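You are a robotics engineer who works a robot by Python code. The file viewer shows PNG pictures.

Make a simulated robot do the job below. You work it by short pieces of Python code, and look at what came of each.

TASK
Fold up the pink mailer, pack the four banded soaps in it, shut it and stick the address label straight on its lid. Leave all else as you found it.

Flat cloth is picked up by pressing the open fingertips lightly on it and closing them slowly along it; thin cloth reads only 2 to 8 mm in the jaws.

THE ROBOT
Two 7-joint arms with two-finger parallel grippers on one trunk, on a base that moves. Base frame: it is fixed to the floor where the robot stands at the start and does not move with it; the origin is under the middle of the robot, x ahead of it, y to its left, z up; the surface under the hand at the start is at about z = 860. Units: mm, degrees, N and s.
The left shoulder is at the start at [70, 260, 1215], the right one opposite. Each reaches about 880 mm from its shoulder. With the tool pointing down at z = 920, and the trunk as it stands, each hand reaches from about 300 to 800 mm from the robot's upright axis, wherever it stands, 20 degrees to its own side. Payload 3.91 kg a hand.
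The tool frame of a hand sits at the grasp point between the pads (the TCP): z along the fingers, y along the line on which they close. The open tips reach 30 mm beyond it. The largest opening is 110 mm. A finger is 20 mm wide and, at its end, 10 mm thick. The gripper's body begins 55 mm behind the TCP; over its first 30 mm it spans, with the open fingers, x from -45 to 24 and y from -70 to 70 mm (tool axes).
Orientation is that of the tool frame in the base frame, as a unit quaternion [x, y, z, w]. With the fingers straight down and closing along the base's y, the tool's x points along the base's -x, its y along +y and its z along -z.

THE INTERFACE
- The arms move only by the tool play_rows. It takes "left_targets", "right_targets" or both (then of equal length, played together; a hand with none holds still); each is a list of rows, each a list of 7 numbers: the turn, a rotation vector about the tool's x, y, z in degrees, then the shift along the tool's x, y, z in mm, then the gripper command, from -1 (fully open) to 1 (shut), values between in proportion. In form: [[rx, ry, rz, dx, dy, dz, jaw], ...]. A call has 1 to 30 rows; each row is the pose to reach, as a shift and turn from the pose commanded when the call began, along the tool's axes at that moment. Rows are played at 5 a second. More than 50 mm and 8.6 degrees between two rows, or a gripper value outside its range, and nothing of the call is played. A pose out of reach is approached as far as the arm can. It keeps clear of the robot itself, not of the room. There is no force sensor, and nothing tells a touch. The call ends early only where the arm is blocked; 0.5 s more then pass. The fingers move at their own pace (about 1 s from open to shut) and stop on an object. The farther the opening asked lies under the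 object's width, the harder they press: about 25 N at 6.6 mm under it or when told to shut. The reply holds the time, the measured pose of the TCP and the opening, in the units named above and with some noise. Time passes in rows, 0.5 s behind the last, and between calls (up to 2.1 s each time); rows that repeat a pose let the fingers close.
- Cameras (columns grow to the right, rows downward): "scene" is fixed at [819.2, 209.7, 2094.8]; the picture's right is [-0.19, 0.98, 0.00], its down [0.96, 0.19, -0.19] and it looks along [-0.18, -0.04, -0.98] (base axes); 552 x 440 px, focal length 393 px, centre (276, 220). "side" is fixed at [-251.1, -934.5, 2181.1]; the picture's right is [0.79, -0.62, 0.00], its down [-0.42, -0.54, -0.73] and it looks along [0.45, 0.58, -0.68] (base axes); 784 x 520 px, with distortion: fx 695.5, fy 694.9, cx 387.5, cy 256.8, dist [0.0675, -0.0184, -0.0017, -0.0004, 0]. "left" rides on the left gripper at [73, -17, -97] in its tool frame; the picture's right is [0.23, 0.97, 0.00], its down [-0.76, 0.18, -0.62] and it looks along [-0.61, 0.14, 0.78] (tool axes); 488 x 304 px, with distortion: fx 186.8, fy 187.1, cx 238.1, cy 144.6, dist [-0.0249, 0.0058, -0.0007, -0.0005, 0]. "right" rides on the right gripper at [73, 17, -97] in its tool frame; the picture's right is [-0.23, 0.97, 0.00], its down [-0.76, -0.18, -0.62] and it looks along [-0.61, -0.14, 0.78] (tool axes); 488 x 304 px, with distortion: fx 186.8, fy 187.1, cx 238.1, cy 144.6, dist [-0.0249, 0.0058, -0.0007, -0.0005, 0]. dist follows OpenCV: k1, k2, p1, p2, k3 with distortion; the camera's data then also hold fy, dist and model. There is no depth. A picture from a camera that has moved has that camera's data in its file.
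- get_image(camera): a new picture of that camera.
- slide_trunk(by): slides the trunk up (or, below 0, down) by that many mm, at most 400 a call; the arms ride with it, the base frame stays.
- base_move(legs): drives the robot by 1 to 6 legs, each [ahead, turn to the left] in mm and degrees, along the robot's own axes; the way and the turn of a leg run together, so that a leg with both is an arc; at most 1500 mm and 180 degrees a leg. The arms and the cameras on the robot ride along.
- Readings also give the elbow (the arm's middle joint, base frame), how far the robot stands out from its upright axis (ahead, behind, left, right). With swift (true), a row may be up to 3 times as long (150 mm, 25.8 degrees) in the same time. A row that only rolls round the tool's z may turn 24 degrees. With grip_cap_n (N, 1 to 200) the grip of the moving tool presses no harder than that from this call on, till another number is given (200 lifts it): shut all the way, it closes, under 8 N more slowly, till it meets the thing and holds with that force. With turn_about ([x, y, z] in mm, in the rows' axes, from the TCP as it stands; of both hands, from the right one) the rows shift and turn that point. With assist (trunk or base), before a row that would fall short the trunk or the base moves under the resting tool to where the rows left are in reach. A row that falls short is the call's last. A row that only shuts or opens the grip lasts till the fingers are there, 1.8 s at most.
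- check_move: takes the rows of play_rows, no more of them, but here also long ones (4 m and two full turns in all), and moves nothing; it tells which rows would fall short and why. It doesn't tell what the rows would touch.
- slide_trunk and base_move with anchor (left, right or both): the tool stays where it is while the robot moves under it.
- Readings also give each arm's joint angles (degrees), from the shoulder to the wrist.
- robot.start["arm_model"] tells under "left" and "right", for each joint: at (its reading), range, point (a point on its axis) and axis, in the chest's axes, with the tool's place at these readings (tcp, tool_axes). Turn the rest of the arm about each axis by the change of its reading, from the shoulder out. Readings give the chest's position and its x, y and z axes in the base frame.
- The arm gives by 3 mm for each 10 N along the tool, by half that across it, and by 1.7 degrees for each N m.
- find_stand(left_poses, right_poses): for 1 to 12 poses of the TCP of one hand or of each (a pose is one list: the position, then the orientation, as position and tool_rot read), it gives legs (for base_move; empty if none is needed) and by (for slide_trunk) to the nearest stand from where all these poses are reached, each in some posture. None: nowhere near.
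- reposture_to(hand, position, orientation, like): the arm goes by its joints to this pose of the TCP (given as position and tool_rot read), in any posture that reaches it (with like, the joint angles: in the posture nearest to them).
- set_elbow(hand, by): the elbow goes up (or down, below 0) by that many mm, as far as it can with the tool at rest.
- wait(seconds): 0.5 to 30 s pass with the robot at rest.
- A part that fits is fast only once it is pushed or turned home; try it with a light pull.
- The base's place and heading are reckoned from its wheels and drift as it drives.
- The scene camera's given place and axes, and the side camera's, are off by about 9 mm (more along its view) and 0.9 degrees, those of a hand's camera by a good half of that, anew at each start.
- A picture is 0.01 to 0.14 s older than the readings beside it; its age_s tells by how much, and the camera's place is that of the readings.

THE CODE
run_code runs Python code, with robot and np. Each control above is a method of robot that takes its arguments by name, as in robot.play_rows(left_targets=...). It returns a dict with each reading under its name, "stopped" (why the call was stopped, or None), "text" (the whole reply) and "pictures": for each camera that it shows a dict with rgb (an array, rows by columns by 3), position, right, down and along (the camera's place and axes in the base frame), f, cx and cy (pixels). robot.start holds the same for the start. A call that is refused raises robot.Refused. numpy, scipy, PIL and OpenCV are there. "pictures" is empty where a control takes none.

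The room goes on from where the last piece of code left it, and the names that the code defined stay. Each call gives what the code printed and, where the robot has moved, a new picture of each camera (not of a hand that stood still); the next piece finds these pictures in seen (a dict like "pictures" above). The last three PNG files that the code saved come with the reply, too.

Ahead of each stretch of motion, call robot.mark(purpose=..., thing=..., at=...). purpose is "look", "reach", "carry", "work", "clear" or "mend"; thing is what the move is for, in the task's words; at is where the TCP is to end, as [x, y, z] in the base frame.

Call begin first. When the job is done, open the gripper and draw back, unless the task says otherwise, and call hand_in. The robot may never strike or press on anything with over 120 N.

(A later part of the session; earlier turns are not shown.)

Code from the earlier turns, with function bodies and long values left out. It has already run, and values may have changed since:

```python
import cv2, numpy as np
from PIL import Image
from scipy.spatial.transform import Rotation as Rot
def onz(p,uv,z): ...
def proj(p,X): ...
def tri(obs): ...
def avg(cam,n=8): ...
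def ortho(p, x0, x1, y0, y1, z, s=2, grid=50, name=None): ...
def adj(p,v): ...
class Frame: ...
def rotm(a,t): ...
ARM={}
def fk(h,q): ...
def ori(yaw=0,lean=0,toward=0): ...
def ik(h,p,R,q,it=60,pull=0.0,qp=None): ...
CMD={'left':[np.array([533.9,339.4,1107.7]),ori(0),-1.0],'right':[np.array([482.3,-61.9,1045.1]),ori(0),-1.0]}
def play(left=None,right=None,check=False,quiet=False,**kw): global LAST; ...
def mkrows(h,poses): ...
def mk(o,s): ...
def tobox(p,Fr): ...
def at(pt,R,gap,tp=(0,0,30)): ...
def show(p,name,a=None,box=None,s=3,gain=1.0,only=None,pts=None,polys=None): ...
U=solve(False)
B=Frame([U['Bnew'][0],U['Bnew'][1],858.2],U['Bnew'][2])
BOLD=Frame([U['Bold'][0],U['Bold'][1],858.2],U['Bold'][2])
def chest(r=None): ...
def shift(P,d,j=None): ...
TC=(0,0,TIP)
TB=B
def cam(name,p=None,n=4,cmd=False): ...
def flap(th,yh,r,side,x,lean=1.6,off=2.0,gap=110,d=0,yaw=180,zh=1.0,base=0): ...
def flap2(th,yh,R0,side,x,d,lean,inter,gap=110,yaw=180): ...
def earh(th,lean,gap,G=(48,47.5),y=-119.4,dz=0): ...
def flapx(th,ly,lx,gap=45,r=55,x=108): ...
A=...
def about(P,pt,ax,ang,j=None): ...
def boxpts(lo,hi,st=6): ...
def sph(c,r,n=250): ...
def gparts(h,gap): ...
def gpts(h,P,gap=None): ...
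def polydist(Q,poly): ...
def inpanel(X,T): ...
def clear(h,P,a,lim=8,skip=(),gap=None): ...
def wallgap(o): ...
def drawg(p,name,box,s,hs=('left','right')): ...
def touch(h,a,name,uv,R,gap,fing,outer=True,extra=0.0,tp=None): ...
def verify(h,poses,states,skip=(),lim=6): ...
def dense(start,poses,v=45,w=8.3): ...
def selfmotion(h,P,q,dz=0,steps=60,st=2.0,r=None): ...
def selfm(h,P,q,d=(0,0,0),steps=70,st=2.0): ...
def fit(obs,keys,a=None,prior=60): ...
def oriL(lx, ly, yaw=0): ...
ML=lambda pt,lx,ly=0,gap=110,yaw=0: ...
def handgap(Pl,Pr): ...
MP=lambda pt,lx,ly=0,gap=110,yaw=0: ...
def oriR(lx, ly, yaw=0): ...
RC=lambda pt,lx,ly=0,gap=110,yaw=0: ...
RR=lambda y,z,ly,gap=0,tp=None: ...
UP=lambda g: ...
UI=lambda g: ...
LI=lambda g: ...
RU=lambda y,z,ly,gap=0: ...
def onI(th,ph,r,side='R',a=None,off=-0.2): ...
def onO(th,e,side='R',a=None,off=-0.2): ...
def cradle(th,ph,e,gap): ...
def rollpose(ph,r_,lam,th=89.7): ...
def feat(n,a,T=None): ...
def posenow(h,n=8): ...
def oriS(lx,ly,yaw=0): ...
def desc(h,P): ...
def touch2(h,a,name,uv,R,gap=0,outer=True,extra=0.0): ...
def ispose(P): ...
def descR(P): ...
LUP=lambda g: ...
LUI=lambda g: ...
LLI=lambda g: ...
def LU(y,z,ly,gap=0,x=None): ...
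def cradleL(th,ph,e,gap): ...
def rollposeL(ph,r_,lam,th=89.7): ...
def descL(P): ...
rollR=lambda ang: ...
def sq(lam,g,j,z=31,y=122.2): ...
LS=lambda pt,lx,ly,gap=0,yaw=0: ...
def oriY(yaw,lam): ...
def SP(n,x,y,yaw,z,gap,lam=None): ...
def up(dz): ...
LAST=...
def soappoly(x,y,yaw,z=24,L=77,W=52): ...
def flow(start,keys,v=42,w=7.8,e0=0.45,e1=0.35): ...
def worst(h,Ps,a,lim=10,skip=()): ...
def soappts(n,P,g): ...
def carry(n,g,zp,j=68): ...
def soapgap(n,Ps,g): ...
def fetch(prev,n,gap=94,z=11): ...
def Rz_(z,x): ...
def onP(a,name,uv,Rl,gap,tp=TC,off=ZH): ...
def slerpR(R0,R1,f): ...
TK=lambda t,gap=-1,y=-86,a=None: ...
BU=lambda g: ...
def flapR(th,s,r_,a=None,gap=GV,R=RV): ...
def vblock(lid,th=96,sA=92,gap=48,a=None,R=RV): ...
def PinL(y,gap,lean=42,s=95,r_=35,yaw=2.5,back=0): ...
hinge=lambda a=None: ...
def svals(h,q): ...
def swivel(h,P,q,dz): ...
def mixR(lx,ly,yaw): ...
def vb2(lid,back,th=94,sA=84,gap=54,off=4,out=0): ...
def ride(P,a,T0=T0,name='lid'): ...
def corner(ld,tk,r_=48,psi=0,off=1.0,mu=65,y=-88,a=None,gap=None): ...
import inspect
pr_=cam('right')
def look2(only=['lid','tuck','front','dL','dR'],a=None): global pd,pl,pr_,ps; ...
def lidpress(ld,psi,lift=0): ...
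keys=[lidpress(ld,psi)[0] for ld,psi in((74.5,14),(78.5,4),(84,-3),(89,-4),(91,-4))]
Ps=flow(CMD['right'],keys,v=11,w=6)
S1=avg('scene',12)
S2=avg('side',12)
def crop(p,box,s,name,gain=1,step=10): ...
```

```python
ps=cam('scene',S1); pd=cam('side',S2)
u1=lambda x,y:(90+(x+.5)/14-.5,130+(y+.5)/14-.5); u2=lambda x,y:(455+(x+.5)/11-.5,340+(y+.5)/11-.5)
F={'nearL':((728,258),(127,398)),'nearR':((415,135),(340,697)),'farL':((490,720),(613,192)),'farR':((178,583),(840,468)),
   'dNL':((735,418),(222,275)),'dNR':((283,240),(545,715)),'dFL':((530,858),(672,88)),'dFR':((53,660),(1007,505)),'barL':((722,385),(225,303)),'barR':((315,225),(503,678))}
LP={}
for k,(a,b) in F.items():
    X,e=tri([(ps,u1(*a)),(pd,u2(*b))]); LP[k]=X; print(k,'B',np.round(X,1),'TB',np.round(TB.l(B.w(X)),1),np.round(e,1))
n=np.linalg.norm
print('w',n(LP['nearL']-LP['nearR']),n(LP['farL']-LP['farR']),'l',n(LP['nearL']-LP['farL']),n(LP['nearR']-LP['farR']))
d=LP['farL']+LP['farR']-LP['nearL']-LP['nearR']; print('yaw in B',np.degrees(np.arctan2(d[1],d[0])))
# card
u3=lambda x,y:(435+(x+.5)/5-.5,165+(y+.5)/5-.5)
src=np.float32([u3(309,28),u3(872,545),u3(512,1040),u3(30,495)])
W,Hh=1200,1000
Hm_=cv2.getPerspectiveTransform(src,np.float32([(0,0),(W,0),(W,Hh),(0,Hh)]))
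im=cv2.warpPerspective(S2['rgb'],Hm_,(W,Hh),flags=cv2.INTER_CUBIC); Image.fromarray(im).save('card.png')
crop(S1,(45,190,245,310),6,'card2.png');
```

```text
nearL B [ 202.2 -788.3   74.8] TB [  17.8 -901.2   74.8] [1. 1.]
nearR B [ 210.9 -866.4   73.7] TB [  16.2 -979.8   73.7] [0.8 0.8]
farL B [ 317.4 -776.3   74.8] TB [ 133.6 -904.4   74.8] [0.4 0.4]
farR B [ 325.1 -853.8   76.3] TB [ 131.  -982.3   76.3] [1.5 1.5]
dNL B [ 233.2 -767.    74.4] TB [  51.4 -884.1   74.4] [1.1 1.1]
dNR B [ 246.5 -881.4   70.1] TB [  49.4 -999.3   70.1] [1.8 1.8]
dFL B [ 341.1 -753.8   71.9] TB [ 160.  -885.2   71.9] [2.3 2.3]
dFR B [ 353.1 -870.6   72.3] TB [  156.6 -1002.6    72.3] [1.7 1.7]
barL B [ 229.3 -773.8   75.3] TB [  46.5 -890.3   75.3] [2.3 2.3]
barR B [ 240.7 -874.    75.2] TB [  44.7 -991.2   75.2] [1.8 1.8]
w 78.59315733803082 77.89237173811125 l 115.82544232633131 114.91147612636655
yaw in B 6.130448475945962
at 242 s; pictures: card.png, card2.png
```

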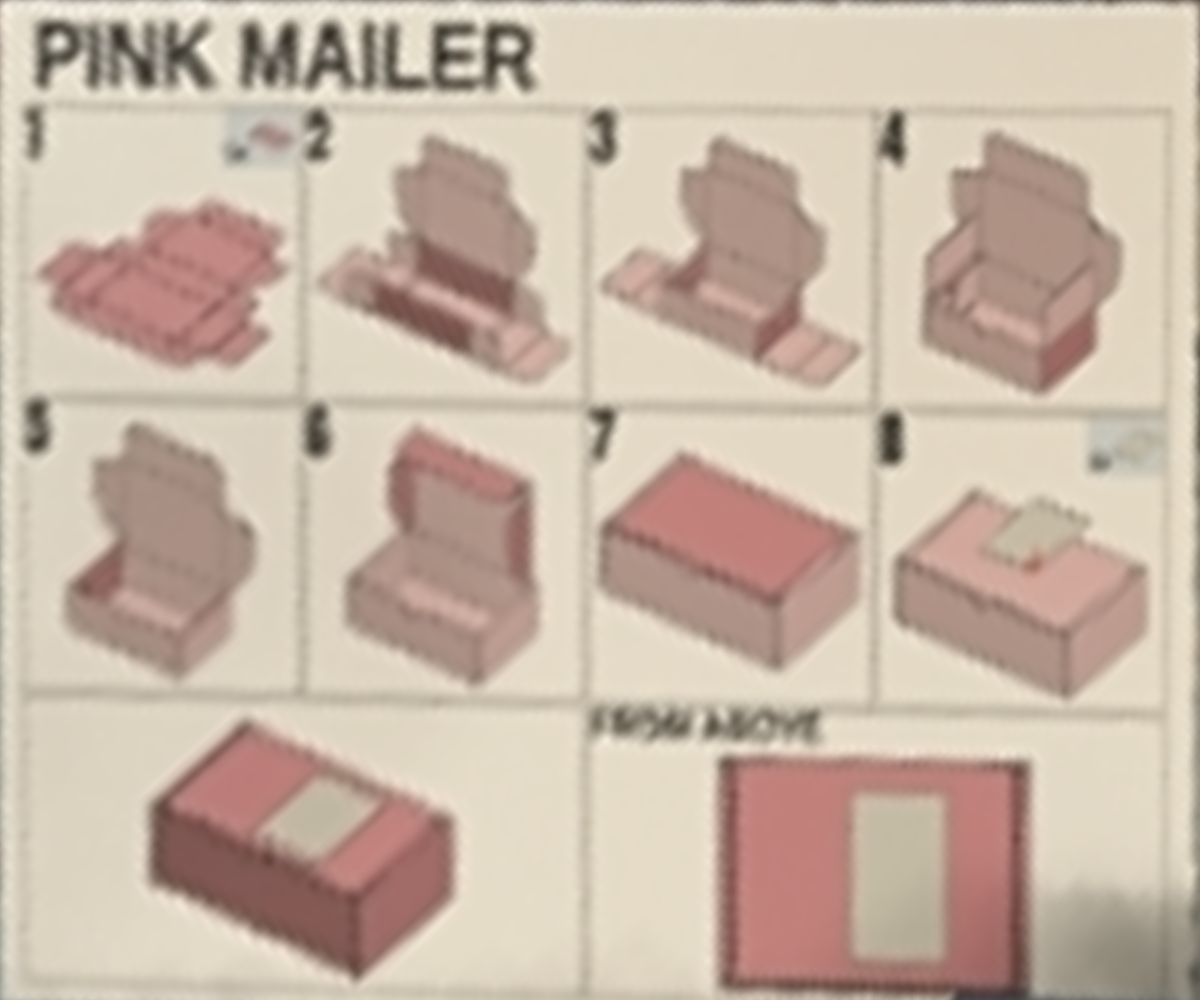

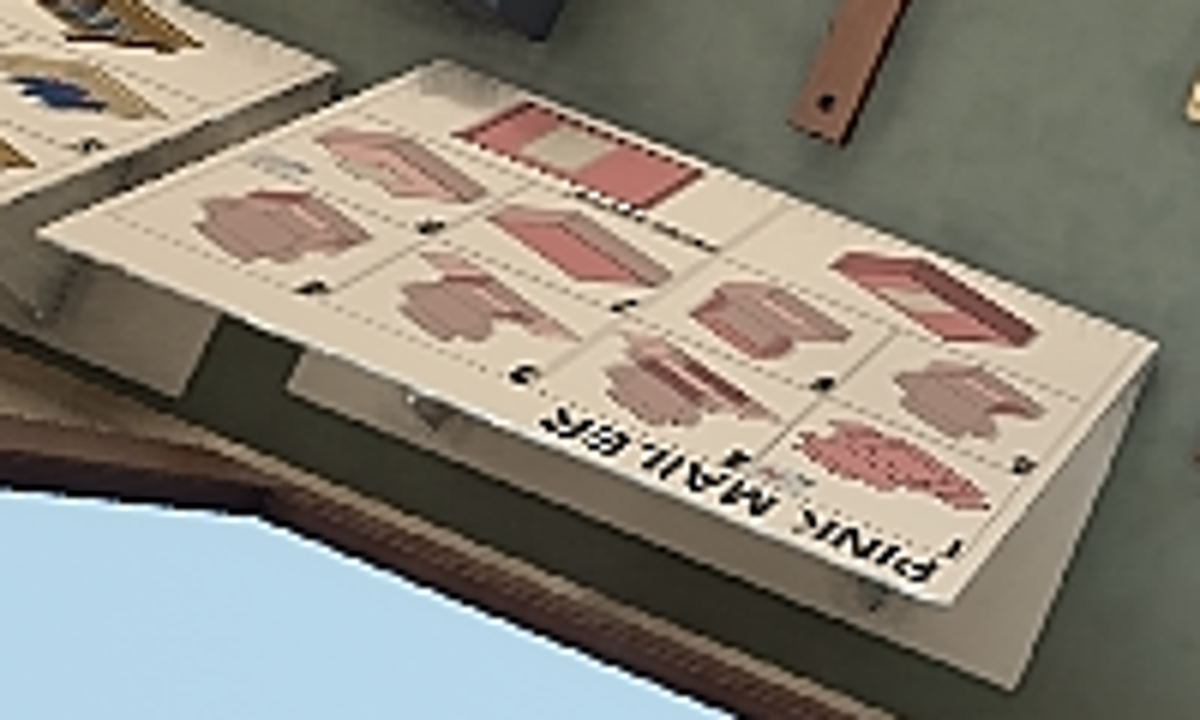

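```python
print(ARM['right']['lim'].T, ARM['left']['lim'].T)
print(LAST['text'])
c,Rc=chest()
for h in('left','right'):
    pp,RR,pts,axs=fk(h,LAST[h+'_joint angles']); print(h,np.round(TB.l(pts@Rc.T+c)),np.round(pts))
crop(S1,(90,105,230,225),8,'a.png'); crop(S2,(360,300,560,480),6,'b.png');
TBo=Frame(BOLD.w(B.l(TB.o)),BOLD.ang+TB.ang-B.ang)
psT=tobox(adj(S1,U['sc']),TBo); pdT=tobox(adj(S2,U['sd']),TBo)
a=ortho(psT,-1400,500,-1500,500,-858,s=0.4,grid=200); b=ortho(pdT,-1400,500,-1500,500,-858,s=0.4,grid=200)
Image.fromarray(np.hstack([a,b])).save('floor.png')
```

```text
[[ -66.  -23. -147.    2.  -84. -115. -172.]
 [ 170.  147.  147.  144.   84.  115.  172.]] [[ -66.  -23. -147.    2.  -84. -115. -172.]
 [ 170.  147.  147.  144.   84.  115.  172.]]
time: 241.7
left_position: [402.2, 654.8, 966.3]
left_tool_rot: [0.08, 0.74, -0.105, 0.66]
left_finger_gap: 6.4
left_joint angles: [31.2, 31.8, -118.0, 99.3, 69.6, -11.1, 37.7]
left_elbow: [124.6, 912.8, 1127.6]
right_position: [415.0, 430.0, 958.7]
right_tool_rot: [-0.482, 0.691, 0.338, 0.42]
right_finger_gap: 61.9
right_joint angles: [26.0, 48.7, -100.0, 115.9, 28.3, -14.6, 35.1]
right_elbow: [409.0, -3.8, 1179.3]
right joints allow a turn about the tool's z of: [140.0, -210.0]
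trunk travel left (down, up): [-932.0, 8.0]
robot x, y, heading: [59.0, 426.1, 20.2]
stands out: [437.0, 284.0, 516.0, 595.0]
chest position: [55.8, 424.8, 1423.0]
chest axes: [[0.9399, 0.3415, 0.0002], [-0.3415, 0.9399, -0.0001], [-0.0002, 0.0, 1.0]]
left [[-529.  -71.  565.]
 [-566.   -9.  565.]
 [-553.   68.  482.]
 [-516.  225.  270.]
 [-460.   50.  125.]
 [-384.   35.  129.]
 [-330.   30.  123.]] [[  70.  188.    0.]
 [  70.  260.    0.]
 [ 120.  320.  -82.]
 [ 232.  436. -295.]
 [ 191.  257. -440.]
 [ 249.  206. -436.]
 [ 294.  174. -442.]]
right [[-339. -395.  565.]
 [-303. -458.  565.]
 [-231. -514.  498.]
 [ -70. -627.  318.]
 [-157. -447.  196.]
 [-159. -371.  180.]
 [-154. -321.  157.]] [[  70. -188.    0.]
 [  70. -260.    0.]
 [ 103. -346.  -67.]
 [ 184. -524. -247.]
 [ 201. -325. -368.]
 [ 237. -258. -385.]
 [ 267. -218. -408.]]
at 242 s; pictures: a.png, b.png, floor.png
```

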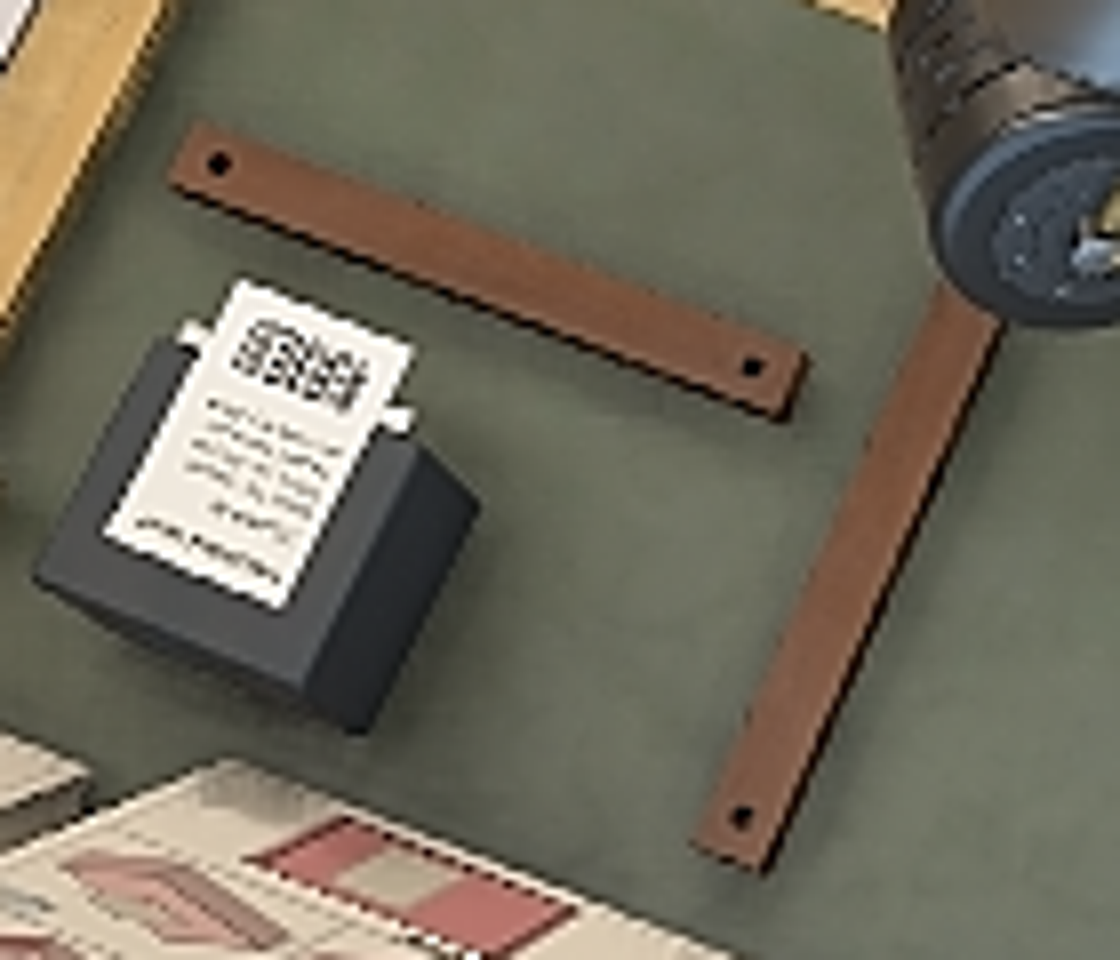

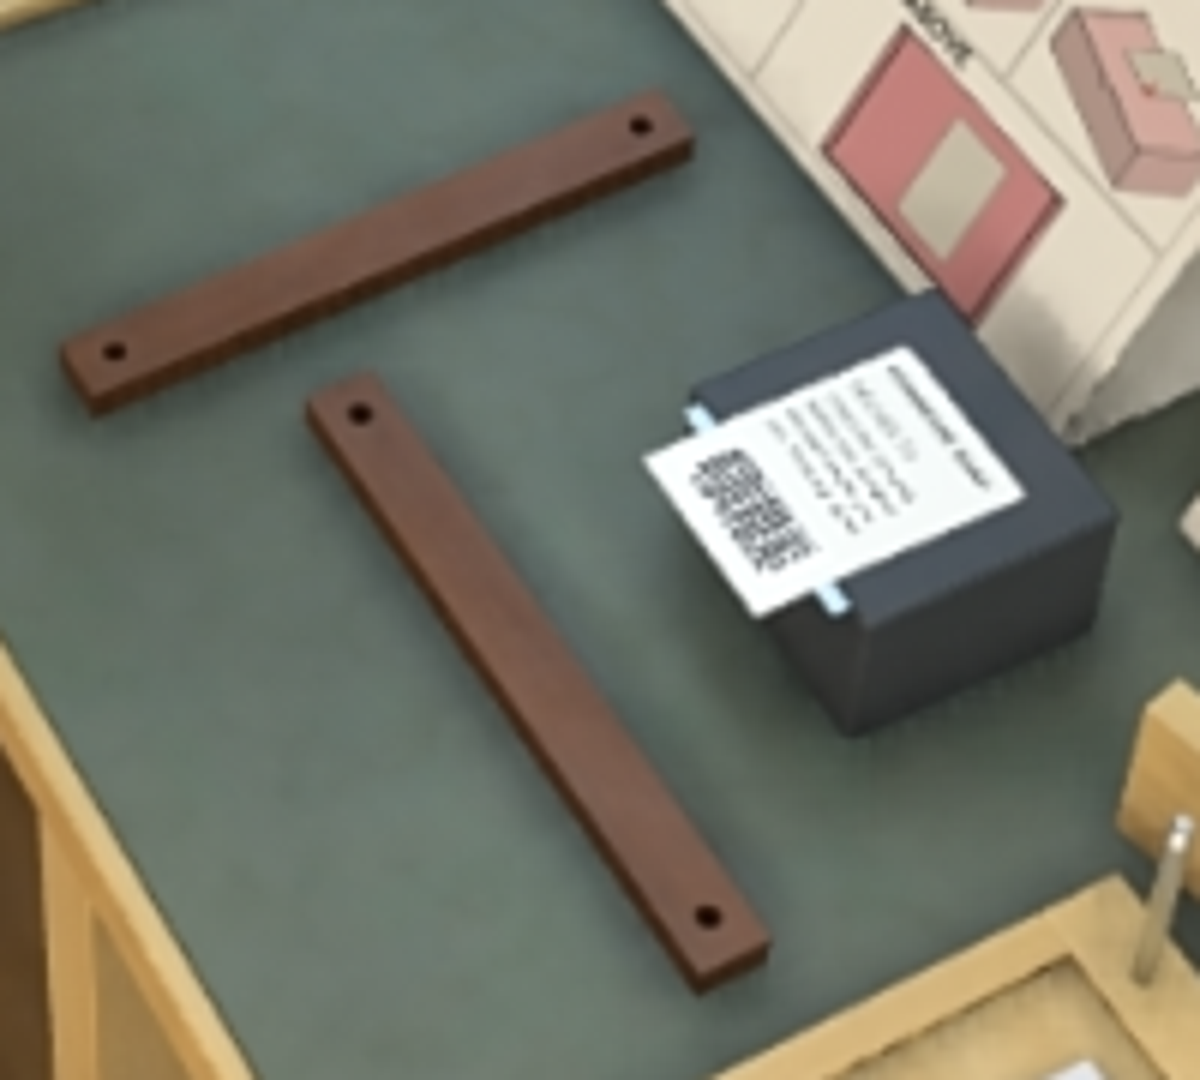

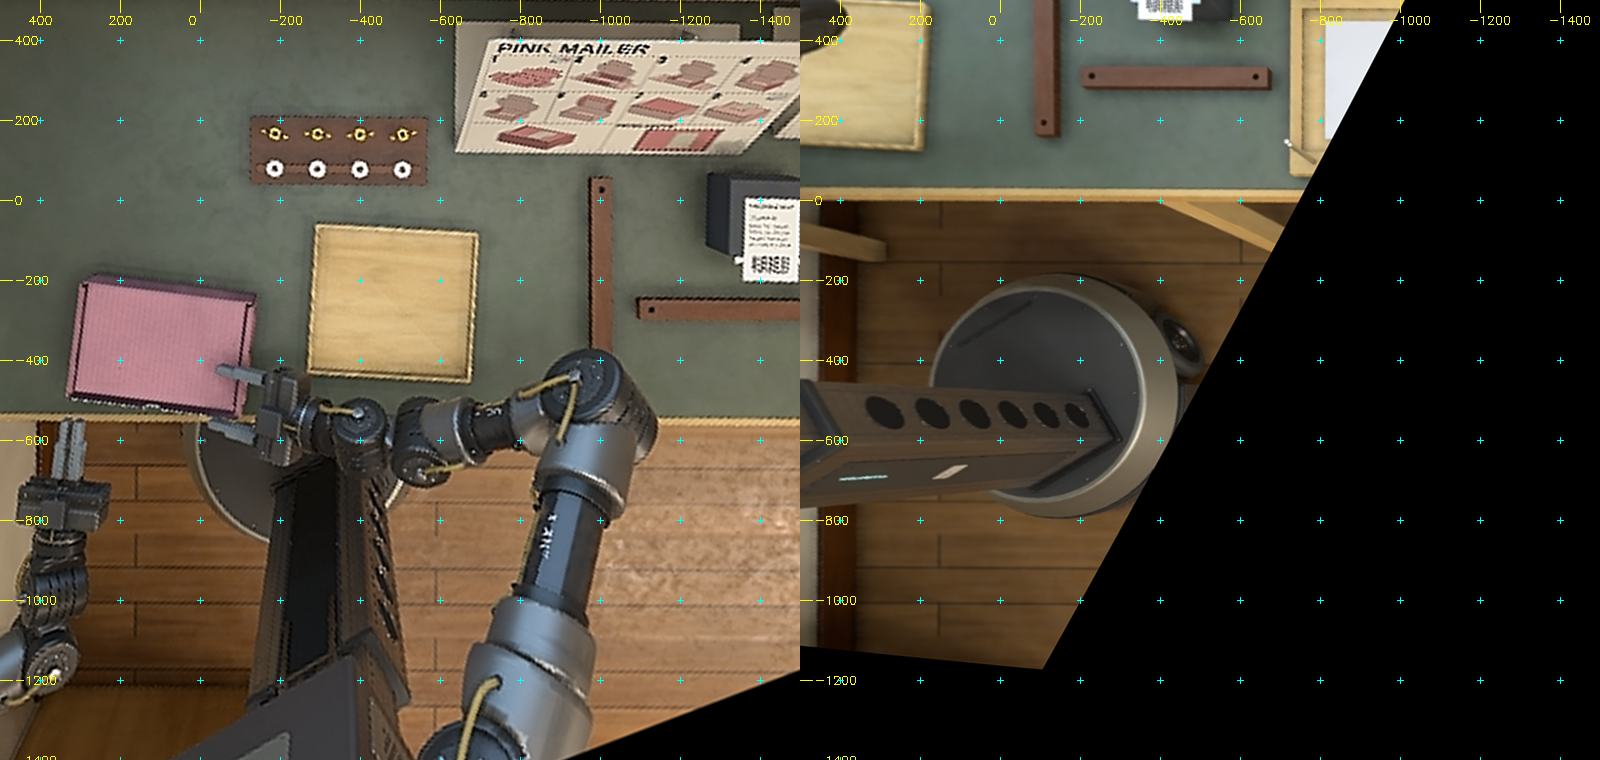

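```python
ua=lambda x,y:(90+(x+.5)/8-.5,105+(y+.5)/8-.5); ub=lambda x,y:(360+(x+.5)/6-.5,300+(y+.5)/6-.5)
for a,b in(((219,163),(708,916)),((752,367),(359,413)),((742,816),(641,125))):
    X,e=tri([(ps,ua(*a)),(pd,ub(*b))]); print('bar hole TB',np.round(TB.l(B.w(X)),1),np.round(e,1))
def Rh(yaw,pitch,up_=1):
    "tool z along yaw, pitched down; tool y up (or down)"
    y_,p_=np.radians([yaw,pitch]); z=np.array([np.cos(y_)*np.cos(p_),np.sin(y_)*np.cos(p_),-np.sin(p_)])
    y=up_*np.array([np.cos(y_)*np.sin(p_),np.sin(y_)*np.sin(p_),np.cos(p_)]); return np.c_[np.cross(y,z),y,z]
def stand(x,y,hd,z):
    R=TB.R@rotm([0,0,1],np.radians(hd)); c=TB.w([x,y,0]); c[2]=z
    return {'chest position':list(c),'chest axes':R.T.tolist()}
rng=np.random.default_rng(0)
def best(h,P,r,n=8,q0=None):
    c,Rc=chest(r); lo,hi=ARM[h]['lim'].T; out=[]
    for i in range(n):
        q=np.array(q0 if (q0 is not None and i==0) else np.array([30,40,-40,90,0,0,0])+rng.normal(size=7)*[25,20,50,20,40,40,70],float)
        q,e,pts=ik(h,(P[0]-c)@Rc,Rc.T@P[1],np.clip(q,lo,hi),50,0.1)
        if e<1: out.append((np.minimum(q-lo,hi-q).min(),q,TB.l(pts@Rc.T+c)))
    return max(out,key=lambda t:t[0]) if out else None
near=(LP['nearL']+LP['nearR'])/2; LY=6.1
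def pickP(u,phi=0): return at(near+18*np.array([np.cos(np.radians(LY)),np.sin(np.radians(LY)),0]),Rh(LY+phi,9,u),20,TC)
def placeP(u,phi=0): return at([-41,-19,88],Rh(phi,9,u),0,TC)
for (x,y,hd) in((-489,-272,30),(-489,-272,-20),(-723,-407,0),(-723,-407,30),(-760,-330,0),(-780,-280,-15),(-800,-250,0),(-800,-400,10)):
  for z in(1423,1250):
    r=stand(x,y,hd,z); s=f'{x} {y} {hd} z{z}: '
    for nm,f in(('pick',pickP),('place',placeP)):
        b=best('right',f(1),r,5); s+=f' | {nm} '+('none' if b is None else f'm{b[0]:.0f} q{np.round(b[1]).astype(int).tolist()}')
    print(s)
```

```text
bar hole TB [  -40.  -1041.9    14.5] [1.6 1.6]
bar hole TB [ -38.4 -797.2   15.5] [0.4 0.4]
bar hole TB [ 136.5 -724.6   16.7] [0.9 0.9]
-489 -272 30 z1423:  | pick m31 q[-35, 34, 50, 39, -18, 50, 122] | place none
-489 -272 30 z1250:  | pick m24 q[-42, 25, 84, 78, -44, 20, 125] | place none
-489 -272 -20 z1423:  | pick m17 q[37, 28, -30, 19, -15, 42, 118] | place none
-489 -272 -20 z1250:  | pick m45 q[22, 39, -6, 73, -28, 4, 127] | place none
-723 -407 0 z1423:  | pick none | place none
-723 -407 0 z1250:  | pick m46 q[27, 23, 19, 65, -28, -12, 104] | place none
-723 -407 30 z1423:  | pick m40 q[-8, 39, 27, 42, -4, 28, 126] | place none
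-723 -407 30 z1250:  | pick m47 q[-17, 35, 56, 81, -26, -4, 125] | place m2 q[62, -13, -82, 52, -59, -113, -111]
-760 -330 0 z1423:  | pick none | place none
-760 -330 0 z1250:  | pick m30 q[45, 37, -10, 32, -21, 12, 117] | place none
-780 -280 -15 z1423:  | pick none | place none
-780 -280 -15 z1250:  | pick none | place none
-800 -250 0 z1423:  | pick none | place none
-800 -250 0 z1250:  | pick none | place m0 q[58, -23, -112, 44, 47, -76, 157]
-800 -400 10 z1423:  | pick none | place none
-800 -400 10 z1250:  | pick m46 q[29, 42, -3, 52, -13, 2, 126] | place none
at 242 s; pictures: none, as the robot has not moved
```

```python
import time
def arc(x,y,hd,d,t):
    h=np.radians(hd); tt=np.radians(t); ch=d if abs(t)<1e-6 else d*2*np.sin(tt/2)/tt
    return x+ch*np.cos(h+tt/2),y+ch*np.sin(h+tt/2),hd+t
X0,Y0=TB.l(np.array([59,426.1,0]))[:2]; H0=20.2-TB.ang; print(X0,Y0,H0)
t0=time.time()
for phi in(0,25,45):
  print('phi',phi,'pick here',[ (lambda b:None if b is None else (round(b[0]),np.round(b[1]).astype(int).tolist()))(best('right',pickP(1,phi),stand(X0,Y0,H0,z),5)) for z in(1423,1250)])
  for d,t in((-250,0),(-350,0),(-350,-40),(-350,-70),(-300,30),(-400,30)):
    x,y,hd=arc(X0,Y0,H0,d,t); s=f'  {d} {t} -> {x:.0f} {y:.0f} {hd:.0f}: '
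    for z in(1250,1120):
        b=best('right',placeP(1,phi),stand(x,y,hd,z),4); s+=' | '+('none' if b is None else f'm{b[0]:.0f} {np.round(b[1]).astype(int).tolist()}')
    print(s)
print(time.time()-t0)
```

```text
-491.6693358901321 -266.5842196068543 30.671674080372917
phi 0 pick here [(31, [-35, 35, 45, 37, -9, 53, 130]), (22, [-44, 25, 82, 76, -41, 22, 126])]
  -250 0 -> -707 -394 31:  | none | none
  -350 0 -> -793 -445 31:  | m4 [69, -19, -101, 30, -34, -87, -128] | m7 [79, -16, -80, 39, -68, -98, -112]
  -350 -40 -> -829 -330 -9:  | none | none
  -350 -70 -> -819 -242 -39:  | none | none
  -300 30 -> -699 -479 61:  | none | none
  -400 30 -> -768 -549 61:  | m2 [53, -21, 13, 32, 78, 15, 90] | m0 [53, -23, 5, 59, 81, 5, 64]
phi 25 pick here [None, (15, [122, 132, -122, 42, -35, 69, 125])]
  -250 0 -> -707 -394 31:  | m13 [74, 6, -115, 92, -12, -102, -139] | m7 [71, 11, -86, 105, -31, -108, -151]
  -350 0 -> -793 -445 31:  | m19 [80, -4, -119, 66, -44, -79, -106] | m15 [72, 3, -103, 76, 69, -84, 127]
  -350 -40 -> -829 -330 -9:  | none | none
  -350 -70 -> -819 -242 -39:  | none | none
  -300 30 -> -699 -479 61:  | m12 [14, -11, -18, 100, 68, -15, 63] | m5 [25, -18, -15, 115, 75, -20, 34]
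  -400 30 -> -768 -549 61:  | m16 [28, -7, -16, 78, 64, -18, 76] | m11 [36, -12, -11, 93, 70, -25, 51]
phi 45 pick here [None, None]
  -250 0 -> -707 -394 31:  | m28 [21, 5, -52, 99, 45, -36, 91] | m20 [28, -3, -46, 112, 56, -52, 66]
  -350 0 -> -793 -445 31:  | m23 [30, 0, -40, 80, 29, -29, 100] | m24 [97, 13, -123, 94, -8, -69, -140]
  -350 -40 -> -829 -330 -9:  | none | m3 [60, -20, -69, 57, 2, -28, 138]
  -350 -70 -> -819 -242 -39:  | none | none
  -300 30 -> -699 -479 61:  | m28 [6, 5, -21, 112, 51, -32, 74] | m16 [19, -7, -14, 127, 64, -46, 38]
  -400 30 -> -768 -549 61:  | m29 [18, 6, -17, 94, 41, -31, 85] | m29 [89, 44, -107, 109, -29, -86, -135]
4.316453695297241
at 242 s; pictures: none, as the robot has not moved
```

```python
def Rlab(yaw,theta,phi,u=1):
    "label axis along yaw, dipping by theta; the fingers come in slanted by phi within the label's plane"
    return rotm([0,0,1],np.radians(yaw))@rotm([0,1,0],np.radians(theta))@Rh(phi,0,u)
ex=np.array([np.cos(np.radians(LY)),np.sin(np.radians(LY)),0])
def pickP(phi,th=9): return at(near+14*ex,Rlab(LY,th,phi),20,TC)
def placeP(phi,th=9): return at([-45,-19,88],Rlab(0,th,phi),0,TC)
def pressP(lean=25,yaw=-40): return at([30,-19,75],ori(yaw,lean,yaw+180),0,TC)
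res=[]; t0=time.time()
QP=[20,5,-50,99,45,-36,91]; QK=[20,40,0,60,-20,40,125]
for phi in(20,30,40):
  for d in(-200,-280,-360):
    for t in(-15,0,15,30):
      x,y,hd=arc(X0,Y0,H0,d,t)
      for z in(1330,1230):
        r=stand(x,y,hd,z); b=best('right',placeP(phi),r,3,QP)
        if b is None or b[0]<6: continue
        k=best('right',pickP(phi),r,3,QK); l=best('left',pressP(),r,3,[40,30,-60,60,0,0,0])
        print(phi,d,t,z,'(%.0f %.0f %.0f)'%(x,y,hd),'| place m%.0f'%b[0],np.round(b[1]).astype(int).tolist(),'| pick',k and ('m%.0f'%k[0],np.round(k[1]).astype(int).tolist()),'| left',l and 'm%.0f'%l[0])
print(time.time()-t0)
```

```text
20 -200 -15 1230 (-675 -345 16) | place m9 [67, -8, -101, 87, -48, -106, -118] | pick ('m44', [-4, 56, 29, 56, -40, 27, 128]) | left m35
20 -200 0 1330 (-664 -369 31) | place m7 [12, -16, -49, 76, 69, -10, 87] | pick ('m39', [-27, 49, 43, 44, -32, 45, 124]) | left m9
20 -200 15 1330 (-648 -390 46) | place m8 [5, -15, -34, 88, 70, -4, 80] | pick ('m20', [-46, 38, 63, 42, -33, 52, 123]) | left None
20 -200 30 1330 (-630 -408 61) | place m9 [-1, -14, -22, 99, 70, 0, 76] | pick ('m14', [-32, 48, -133, 28, -24, -101, -8]) | left None
20 -280 0 1330 (-732 -409 31) | place m7 [26, -16, -51, 57, 68, -17, 102] | pick ('m39', [-16, 52, 31, 41, -25, 41, 128]) | left None
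20 -280 0 1230 (-732 -409 31) | place m13 [72, 4, -106, 85, -22, -102, -134] | pick ('m42', [-24, 50, 55, 62, -39, 23, 129]) | left None
20 -280 15 1330 (-711 -439 46) | place m11 [18, -12, -35, 72, 70, -10, 90] | pick ('m32', [-34, 40, 73, 40, -49, 37, 108]) | left None
20 -280 15 1230 (-711 -439 46) | place m7 [20, -16, -31, 90, 72, -15, 68] | pick ('m24', [-42, 35, 81, 67, -45, 25, 127]) | left None
20 -280 30 1330 (-685 -465 61) | place m11 [11, -12, -18, 86, 69, -5, 81] | pick ('m15', [-51, 26, 74, 44, -31, 50, 125]) | left None
20 -280 30 1230 (-685 -465 61) | place m7 [14, -16, -18, 103, 72, -10, 60] | pick ('m17', [-49, 23, 105, 59, -61, 27, 116]) | left None
20 -360 -15 1230 (-822 -408 16) | place m7 [76, -16, -118, 52, -13, -71, -138] | pick ('m17', [47, 53, -29, 19, -25, 40, 134]) | left None
20 -360 0 1230 (-801 -450 31) | place m20 [77, -3, -110, 65, -33, -84, -122] | pick ('m44', [-9, 54, 41, 55, -36, 20, 128]) | left None
20 -360 15 1330 (-774 -488 46) | place m12 [34, -11, -42, 47, 69, -19, 108] | pick ('m38', [-28, 42, 61, 47, -35, 33, 119]) | left None
20 -360 15 1230 (-774 -488 46) | place m11 [33, -12, -33, 70, 71, -21, 83] | pick ('m35', [-31, 39, 78, 66, -47, 15, 123]) | left None
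20 -360 30 1330 (-740 -521 61) | place m14 [24, -9, -19, 67, 69, -9, 91] | pick ('m21', [-45, 27, 75, 53, -30, 37, 125]) | left None
20 -360 30 1230 (-740 -521 61) | place m11 [25, -12, -15, 86, 70, -13, 69] | pick ('m19', [-47, 24, 93, 71, -45, 22, 128]) | left None
30 -200 -15 1330 (-675 -345 16) | place m15 [22, -8, -72, 74, 61, -23, 104] | pick None | left m24
30 -200 -15 1230 (-675 -345 16) | place m12 [23, -11, -67, 91, 65, -32, 84] | pick ('m34', [6, 66, -1, 41, -28, 52, 138]) | left m31
30 -200 0 1330 (-664 -369 31) | place m16 [11, -7, -52, 85, 62, -15, 90] | pick ('m16', [-13, 59, 10, 18, -18, 73, 137]) | left m10
30 -200 0 1230 (-664 -369 31) | place m12 [13, -11, -50, 102, 66, -24, 70] | pick ('m30', [-36, 57, 54, 46, -46, 49, 125]) | left m15
30 -200 15 1330 (-648 -390 46) | place m17 [3, -6, -39, 96, 64, -11, 83] | pick ('m13', [-39, 50, 36, 15, -12, 80, 142]) | left None
30 -200 15 1230 (-648 -390 46) | place m12 [5, -11, -37, 112, 67, -18, 62] | pick ('m11', [-55, 48, 77, 33, -63, 57, 108]) | left None
30 -200 30 1330 (-630 -408 61) | place m17 [-5, -6, -26, 105, 65, -6, 79] | pick None | left None
30 -200 30 1230 (-630 -408 61) | place m12 [-1, -11, -26, 123, 68, -13, 56] | pick ('m1', [-65, 43, 62, 10, -51, 89, 114]) | left None
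30 -280 -15 1330 (-748 -376 16) | place m9 [28, -14, -62, 57, 49, -18, 112] | pick None | left m19
30 -280 -15 1230 (-748 -376 16) | place m11 [33, -12, -65, 75, 55, -34, 101] | pick ('m17', [41, 60, -37, 19, -25, 59, 140]) | left m22
30 -280 0 1330 (-732 -409 31) | place m15 [23, -8, -52, 69, 57, -19, 102] | pick None | left None
30 -280 0 1230 (-732 -409 31) | place m15 [26, -8, -51, 86, 63, -30, 85] | pick ('m42', [-22, 60, 43, 44, -42, 44, 127]) | left None
30 -280 15 1330 (-711 -439 46) | place m19 [15, -4, -39, 82, 62, -16, 92] | pick ('m21', [-35, 52, 42, 23, -29, 67, 127]) | left None
30 -280 15 1230 (-711 -439 46) | place m15 [17, -8, -35, 98, 66, -24, 72] | pick ('m20', [-46, 46, 77, 47, -55, 43, 118]) | left None
30 -280 30 1330 (-685 -465 61) | place m19 [6, -4, -24, 93, 64, -12, 85] | pick ('m15', [-50, 40, 54, 17, -20, 77, 135]) | left None
30 -280 30 1230 (-685 -465 61) | place m15 [10, -8, -21, 110, 66, -19, 63] | pick ('m5', [-61, 31, 84, 46, -49, 54, 122]) | left None
30 -360 -15 1230 (-822 -408 16) | place m8 [43, -15, -61, 54, 43, -30, 117] | pick None | left None
30 -360 0 1330 (-801 -450 31) | place m12 [34, -11, -50, 47, 49, -16, 116] | pick None | left None
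30 -360 0 1230 (-801 -450 31) | place m19 [86, -4, -126, 71, -41, -75, -99] | pick ('m32', [1, 64, 21, 34, -40, 43, 126]) | left None
30 -360 15 1330 (-774 -488 46) | place m19 [27, -4, -39, 63, 58, -18, 105] | pick ('m22', [-26, 54, 38, 24, -29, 59, 127]) | left None
30 -360 15 1230 (-774 -488 46) | place m22 [79, 18, -118, 88, -1, -93, -142] | pick ('m27', [-39, 48, 69, 52, -45, 36, 126]) | left None
30 -360 30 1330 (-740 -521 61) | place m21 [18, 0, -26, 77, 63, -16, 95] | pick ('m18', [-48, 38, 64, 33, -32, 60, 125]) | left None
30 -360 30 1230 (-740 -521 61) | place m19 [21, -4, -21, 95, 65, -23, 73] | pick ('m13', [-53, 31, 88, 55, -49, 40, 124]) | left None
40 -200 -15 1330 (-675 -345 16) | place m20 [17, -3, -62, 82, 42, -18, 103] | pick None | left m26
40 -200 -15 1230 (-675 -345 16) | place m19 [21, -4, -63, 98, 49, -34, 92] | pick None | left m31
40 -200 0 1330 (-664 -369 31) | place m25 [11, 2, -54, 92, 51, -19, 97] | pick None | left m8
40 -200 0 1230 (-664 -369 31) | place m22 [14, -1, -53, 108, 57, -31, 80] | pick ('m21', [-24, 69, 20, 23, -34, 79, 132]) | left m15
40 -200 15 1330 (-648 -390 46) | place m26 [2, 4, -43, 101, 58, -16, 90] | pick None | left None
40 -200 15 1230 (-648 -390 46) | place m22 [4, -1, -40, 118, 61, -26, 69] | pick ('m12', [-54, 57, 46, 19, -34, 88, 131]) | left None
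40 -200 30 1330 (-630 -408 61) | place m24 [-9, 1, -27, 110, 57, -11, 85] | pick None | left None
40 -200 30 1230 (-630 -408 61) | place m17 [-5, -3, -28, 127, 62, -21, 63] | pick None | left None
40 -280 -15 1330 (-748 -376 16) | place m15 [26, -8, -58, 66, 35, -15, 113] | pick None | left m20
40 -280 -15 1230 (-748 -376 16) | place m18 [31, -5, -59, 83, 38, -32, 106] | pick None | left m22
40 -280 0 1330 (-732 -409 31) | place m23 [21, 0, -51, 77, 45, -19, 106] | pick None | left None
40 -280 0 1230 (-732 -409 31) | place m27 [28, 4, -58, 93, 55, -37, 99] | pick ('m19', [-3, 69, 0, 21, -25, 74, 141]) | left None
40 -280 15 1330 (-711 -439 46) | place m28 [13, 5, -42, 88, 54, -20, 100] | pick None | left None
40 -280 15 1230 (-711 -439 46) | place m26 [16, 3, -40, 104, 58, -32, 82] | pick ('m17', [-49, 59, 52, 26, -43, 74, 125]) | left None
40 -280 30 1330 (-685 -465 61) | place m25 [4, 7, -30, 98, 59, -18, 93] | pick None | left None
40 -280 30 1230 (-685 -465 61) | place m23 [7, 1, -25, 115, 61, -27, 71] | pick ('m3', [-63, 46, 59, 18, -39, 87, 126]) | left None
40 -360 -15 1330 (-822 -408 16) | place m11 [65, -12, -135, 41, 24, -47, -152] | pick None | left None
40 -360 -15 1230 (-822 -408 16) | place m13 [40, -10, -54, 63, 28, -25, 117] | pick None | left None
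40 -360 0 1330 (-801 -450 31) | place m19 [31, -4, -47, 58, 37, -14, 115] | pick None | left None
40 -360 0 1230 (-801 -450 31) | place m22 [34, -1, -48, 76, 39, -31, 107] | pick None | left None
40 -360 15 1330 (-774 -488 46) | place m27 [23, 4, -40, 72, 46, -19, 109] | pick None | left None
40 -360 15 1230 (-774 -488 46) | place m28 [27, 5, -40, 89, 51, -33, 96] | pick ('m26', [-39, 62, 49, 28, -43, 65, 126]) | left None
40 -360 30 1330 (-740 -521 61) | place m29 [15, 9, -31, 84, 55, -21, 102] | pick None | left None
40 -360 30 1230 (-740 -521 61) | place m27 [17, 6, -24, 101, 57, -31, 83] | pick ('m5', [-61, 43, 72, 36, -44, 66, 125]) | left None
13.581528186798096
at 242 s; pictures: none, as the robot has not moved
```

```python
P=CMD['right']
Ps=flow(P,[(P[0]+B.v([0,0,10]),P[1],P[2]),(P[0]+B.v([0,-6,42]),P[1],P[2])],v=18,w=6)
robot.mark(purpose='clear',thing="mailer's lid",at=[float(x) for x in Ps[-1][0]])
play(right=Ps)
look2(only=['lid','front'])
```

```text
t 242.9 stopped None chest z 1422.9
left box [-130.25   97.76  108.  ] err [-2.35  0.64 -1.35] rot [0.09 0.19 0.21] gap 6.4 
    q [31.2, 31.8, -118.0, 99.3, 69.6, -11.1, 37.7] elbow [-474.  257.  269.]
right box [ -45.89 -120.97  141.9 ] err [ 0.7  -1.74  1.85] rot [ 0.07 -0.15  0.06] gap 61.9 
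    q [27.4, 52.4, -99.0, 124.3, 26.7, -19.3, 34.3] elbow [  91. -542.  337.]
at 243 s; pictures: scene, right, side, h.png, sc.png
```

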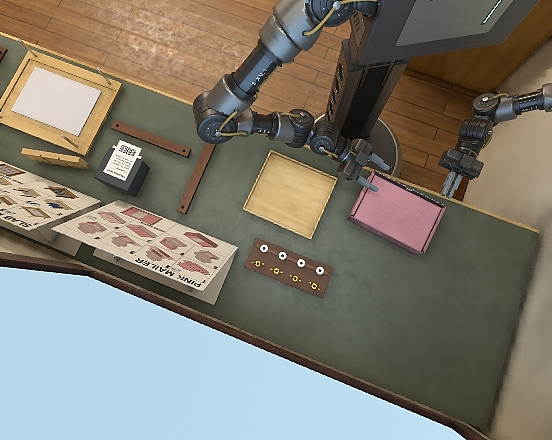

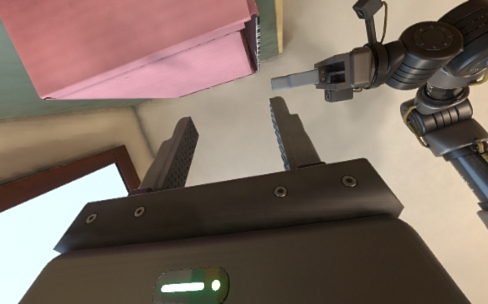

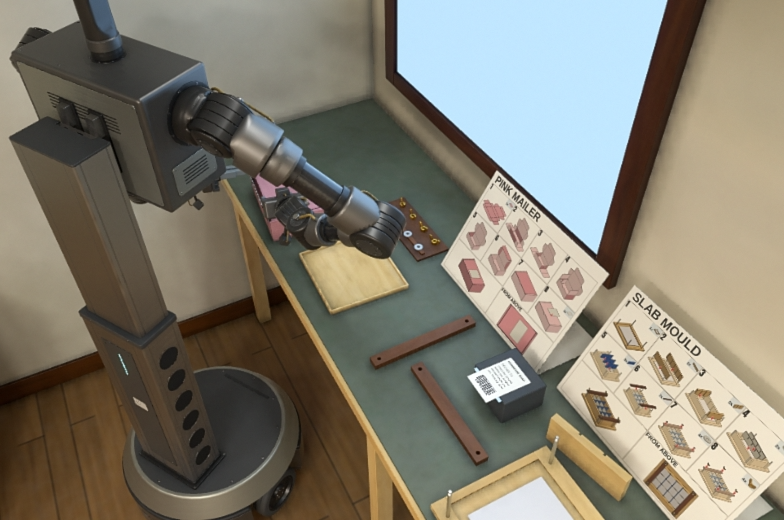

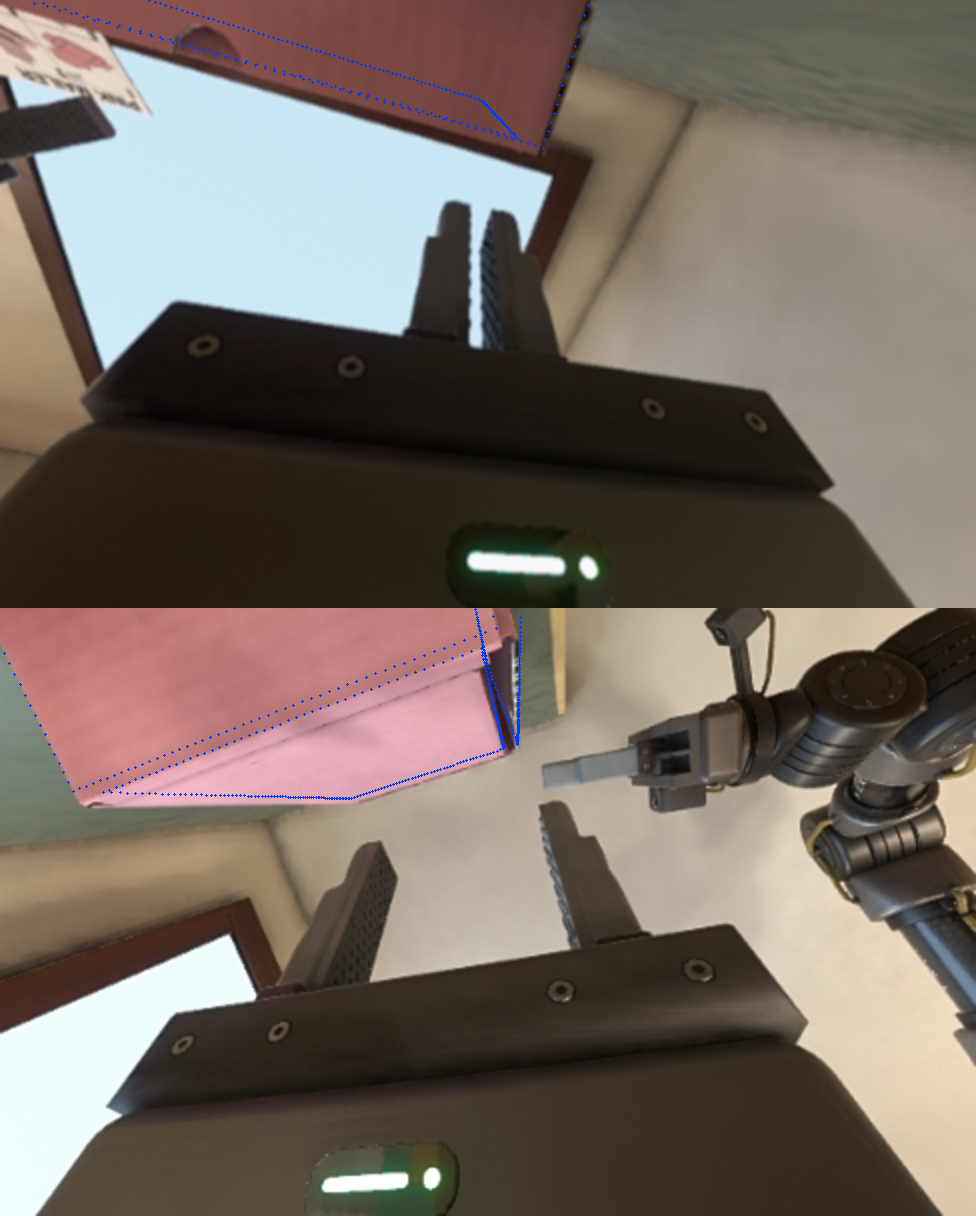

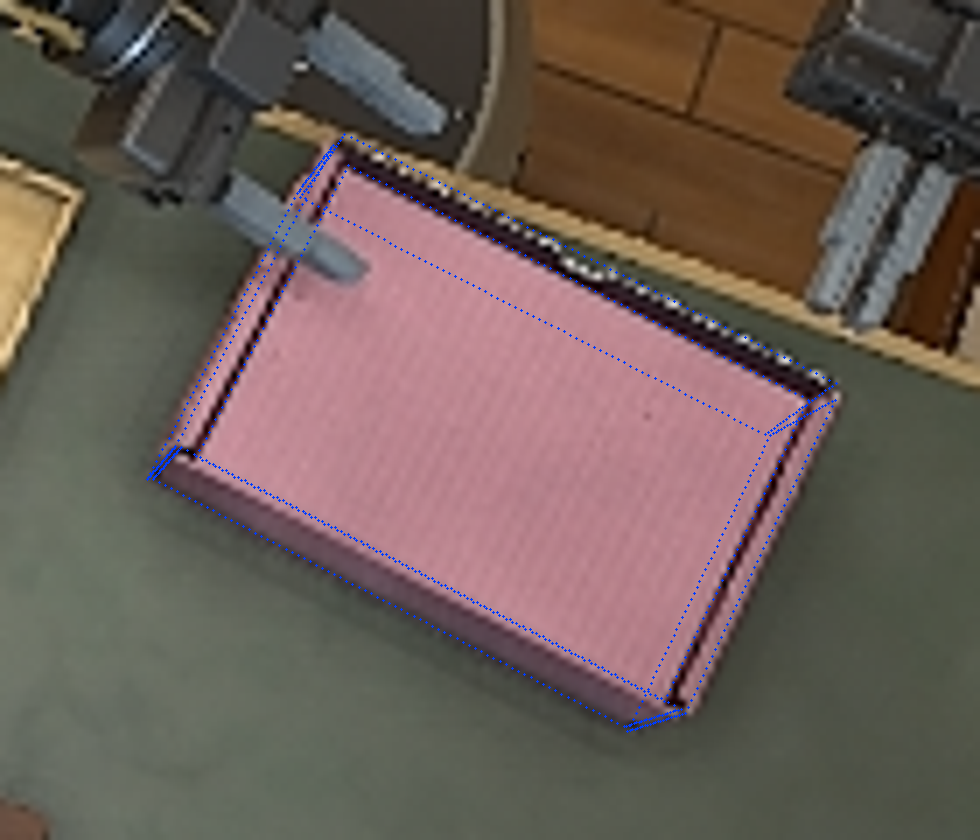

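```python
show(pr_,'r.png',None,box=(20,0,290,110),s=5,gain=1.1)
from scipy.optimize import minimize
def ev(d,t,z,phi,pr=False):
    x,y,hd=arc(X0,Y0,H0,d,t); r=stand(x,y,hd,z)
    b=best('right',placeP(phi),r,1,[15,-8,-55,90,62,-20,88]); k=best('right',pickP(phi),r,2,[-15,58,30,45,-35,48,128])
    ls=[best('left',at([x_,-19,75],ori(-40,25,140),0,TC),r,2,[40,30,-60,60,0,0,0]) for x_ in(50,)]
    f=lambda u:-1 if u is None else u[0]
    if pr:
        for nm,u in(('place',b),('pick',k),('left',ls[0])):
            print(nm,u and (round(u[0]),np.round(u[1]).astype(int).tolist(),'elbow',np.round(u[2][3]),'J6',np.round(u[2][5])))
    return f(b),f(k),f(ls[0])
out=[]
for d in(-160,-200,-240):
    for t in(-14,-8,-2):
        for z in(1310,1270,1230):
            for phi in(28,34):
                m=ev(d,t,z,phi); out.append((min(m[0]*1.5,m[1]*0.8,m[2]),d,t,z,phi,np.round(m)))
out.sort(key=lambda u:-u[0])
for o in out[:10]: print(o)
ev(*out[0][1:5],pr=True)
```

```text
(np.float64(21.880073041149593), -160, -8, 1230, 34, array([15., 31., 22.]))
(np.float64(21.153882902011723), -160, -14, 1230, 34, array([14., 28., 31.]))
(np.float64(19.287524914269625), -160, -8, 1310, 28, array([13., 31., 27.]))
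(np.float64(18.73298346084301), -200, -14, 1230, 34, array([15., 23., 31.]))
(np.float64(18.284308767703603), -160, -2, 1310, 28, array([14., 34., 18.]))
(np.float64(18.05661509141364), -160, -2, 1270, 34, array([17., 23., 19.]))
(np.float64(17.920705592186764), -160, -2, 1230, 34, array([15., 31., 18.]))
(np.float64(17.707439696917824), -160, -2, 1270, 28, array([12., 34., 19.]))
(np.float64(16.870912497740044), -200, -8, 1310, 28, array([13., 21., 17.]))
(np.float64(16.835892572923782), -160, -8, 1270, 28, array([11., 35., 17.]))
place (15, [11, -8, -58, 106, 62, -27, 72], 'elbow', array([-422., -444.,   11.]), 'J6', array([-323., -206.,  117.]))
pick (31, [-17, 67, 25, 33, -47, 63, 122], 'elbow', array([-344., -883.,  236.]), 'J6', array([ -154., -1061.,   103.]))
left (17, [85, 6, -85, 64, -67, 0, 76], 'elbow', array([-325.,   84.,  344.]), 'J6', array([-96., -49., 277.]))
at 243 s; pictures: r.png
```

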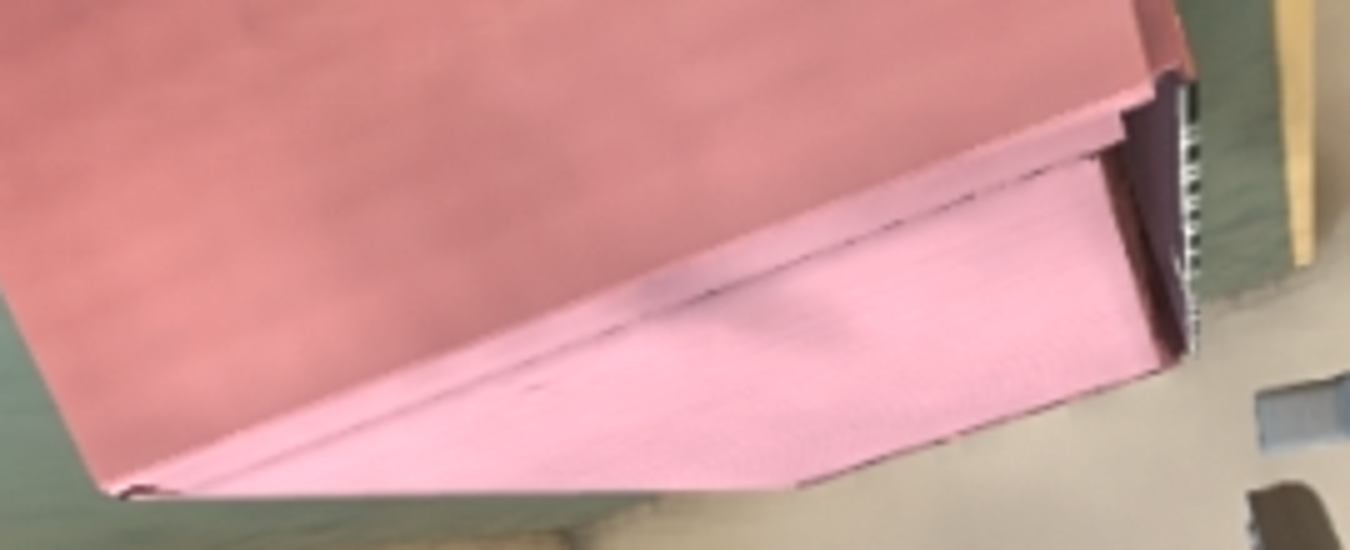

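```python
def pq(P): return [*map(float,P[0]),*map(float,Rot.from_matrix(P[1]).as_quat())]
for phi in(20,28,34):
    r=robot.find_stand(right_poses=[pq(pickP(phi)),pq(placeP(phi)),pq(shift(placeP(phi),[-60,-30,10]))],left_poses=[pq(at([x_,-19,75],ori(-50,22,130),0,TC)) for x_ in(50,-50)])
    print(phi,r['text'])
ev(-160,-8,1310,28,True); ev(-170,-8,1280,30,True)
```

```text
20 legs: [[-225.0, 0.0], [0.0, -30.0]]
by: -400.0
28 legs: [[-150.0, 0.0], [0.0, -30.0]]
by: -400.0
34 legs: [[0.0, 26.6], [-167.7, 0.0], [0.0, -41.6]]
by: -200.0
place (13, [9, -10, -58, 89, 63, -15, 84], 'elbow', array([-440., -439.,   91.]), 'J6', array([-332., -184.,  119.]))
pick (23, [-7, 61, 13, 25, -36, 64, 123], 'elbow', array([-334., -858.,  272.]), 'J6', array([ -166., -1040.,   105.]))
left (28, [81, 5, -96, 61, -55, 2, 75], 'elbow', array([-325.,   75.,  391.]), 'J6', array([-96., -49., 277.]))
place (14, [11, -9, -58, 94, 62, -20, 81], 'elbow', array([-434., -443.,   62.]), 'J6', array([-330., -191.,  118.]))
pick (27, [-10, 63, 17, 29, -41, 61, 121], 'elbow', array([-345., -871.,  257.]), 'J6', array([ -162., -1047.,   104.]))
left (13, [75, 3, -72, 54, -71, -11, 62], 'elbow', array([-335.,   59.,  335.]), 'J6', array([-96., -49., 277.]))
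at 243 s; pictures: scene, side
```

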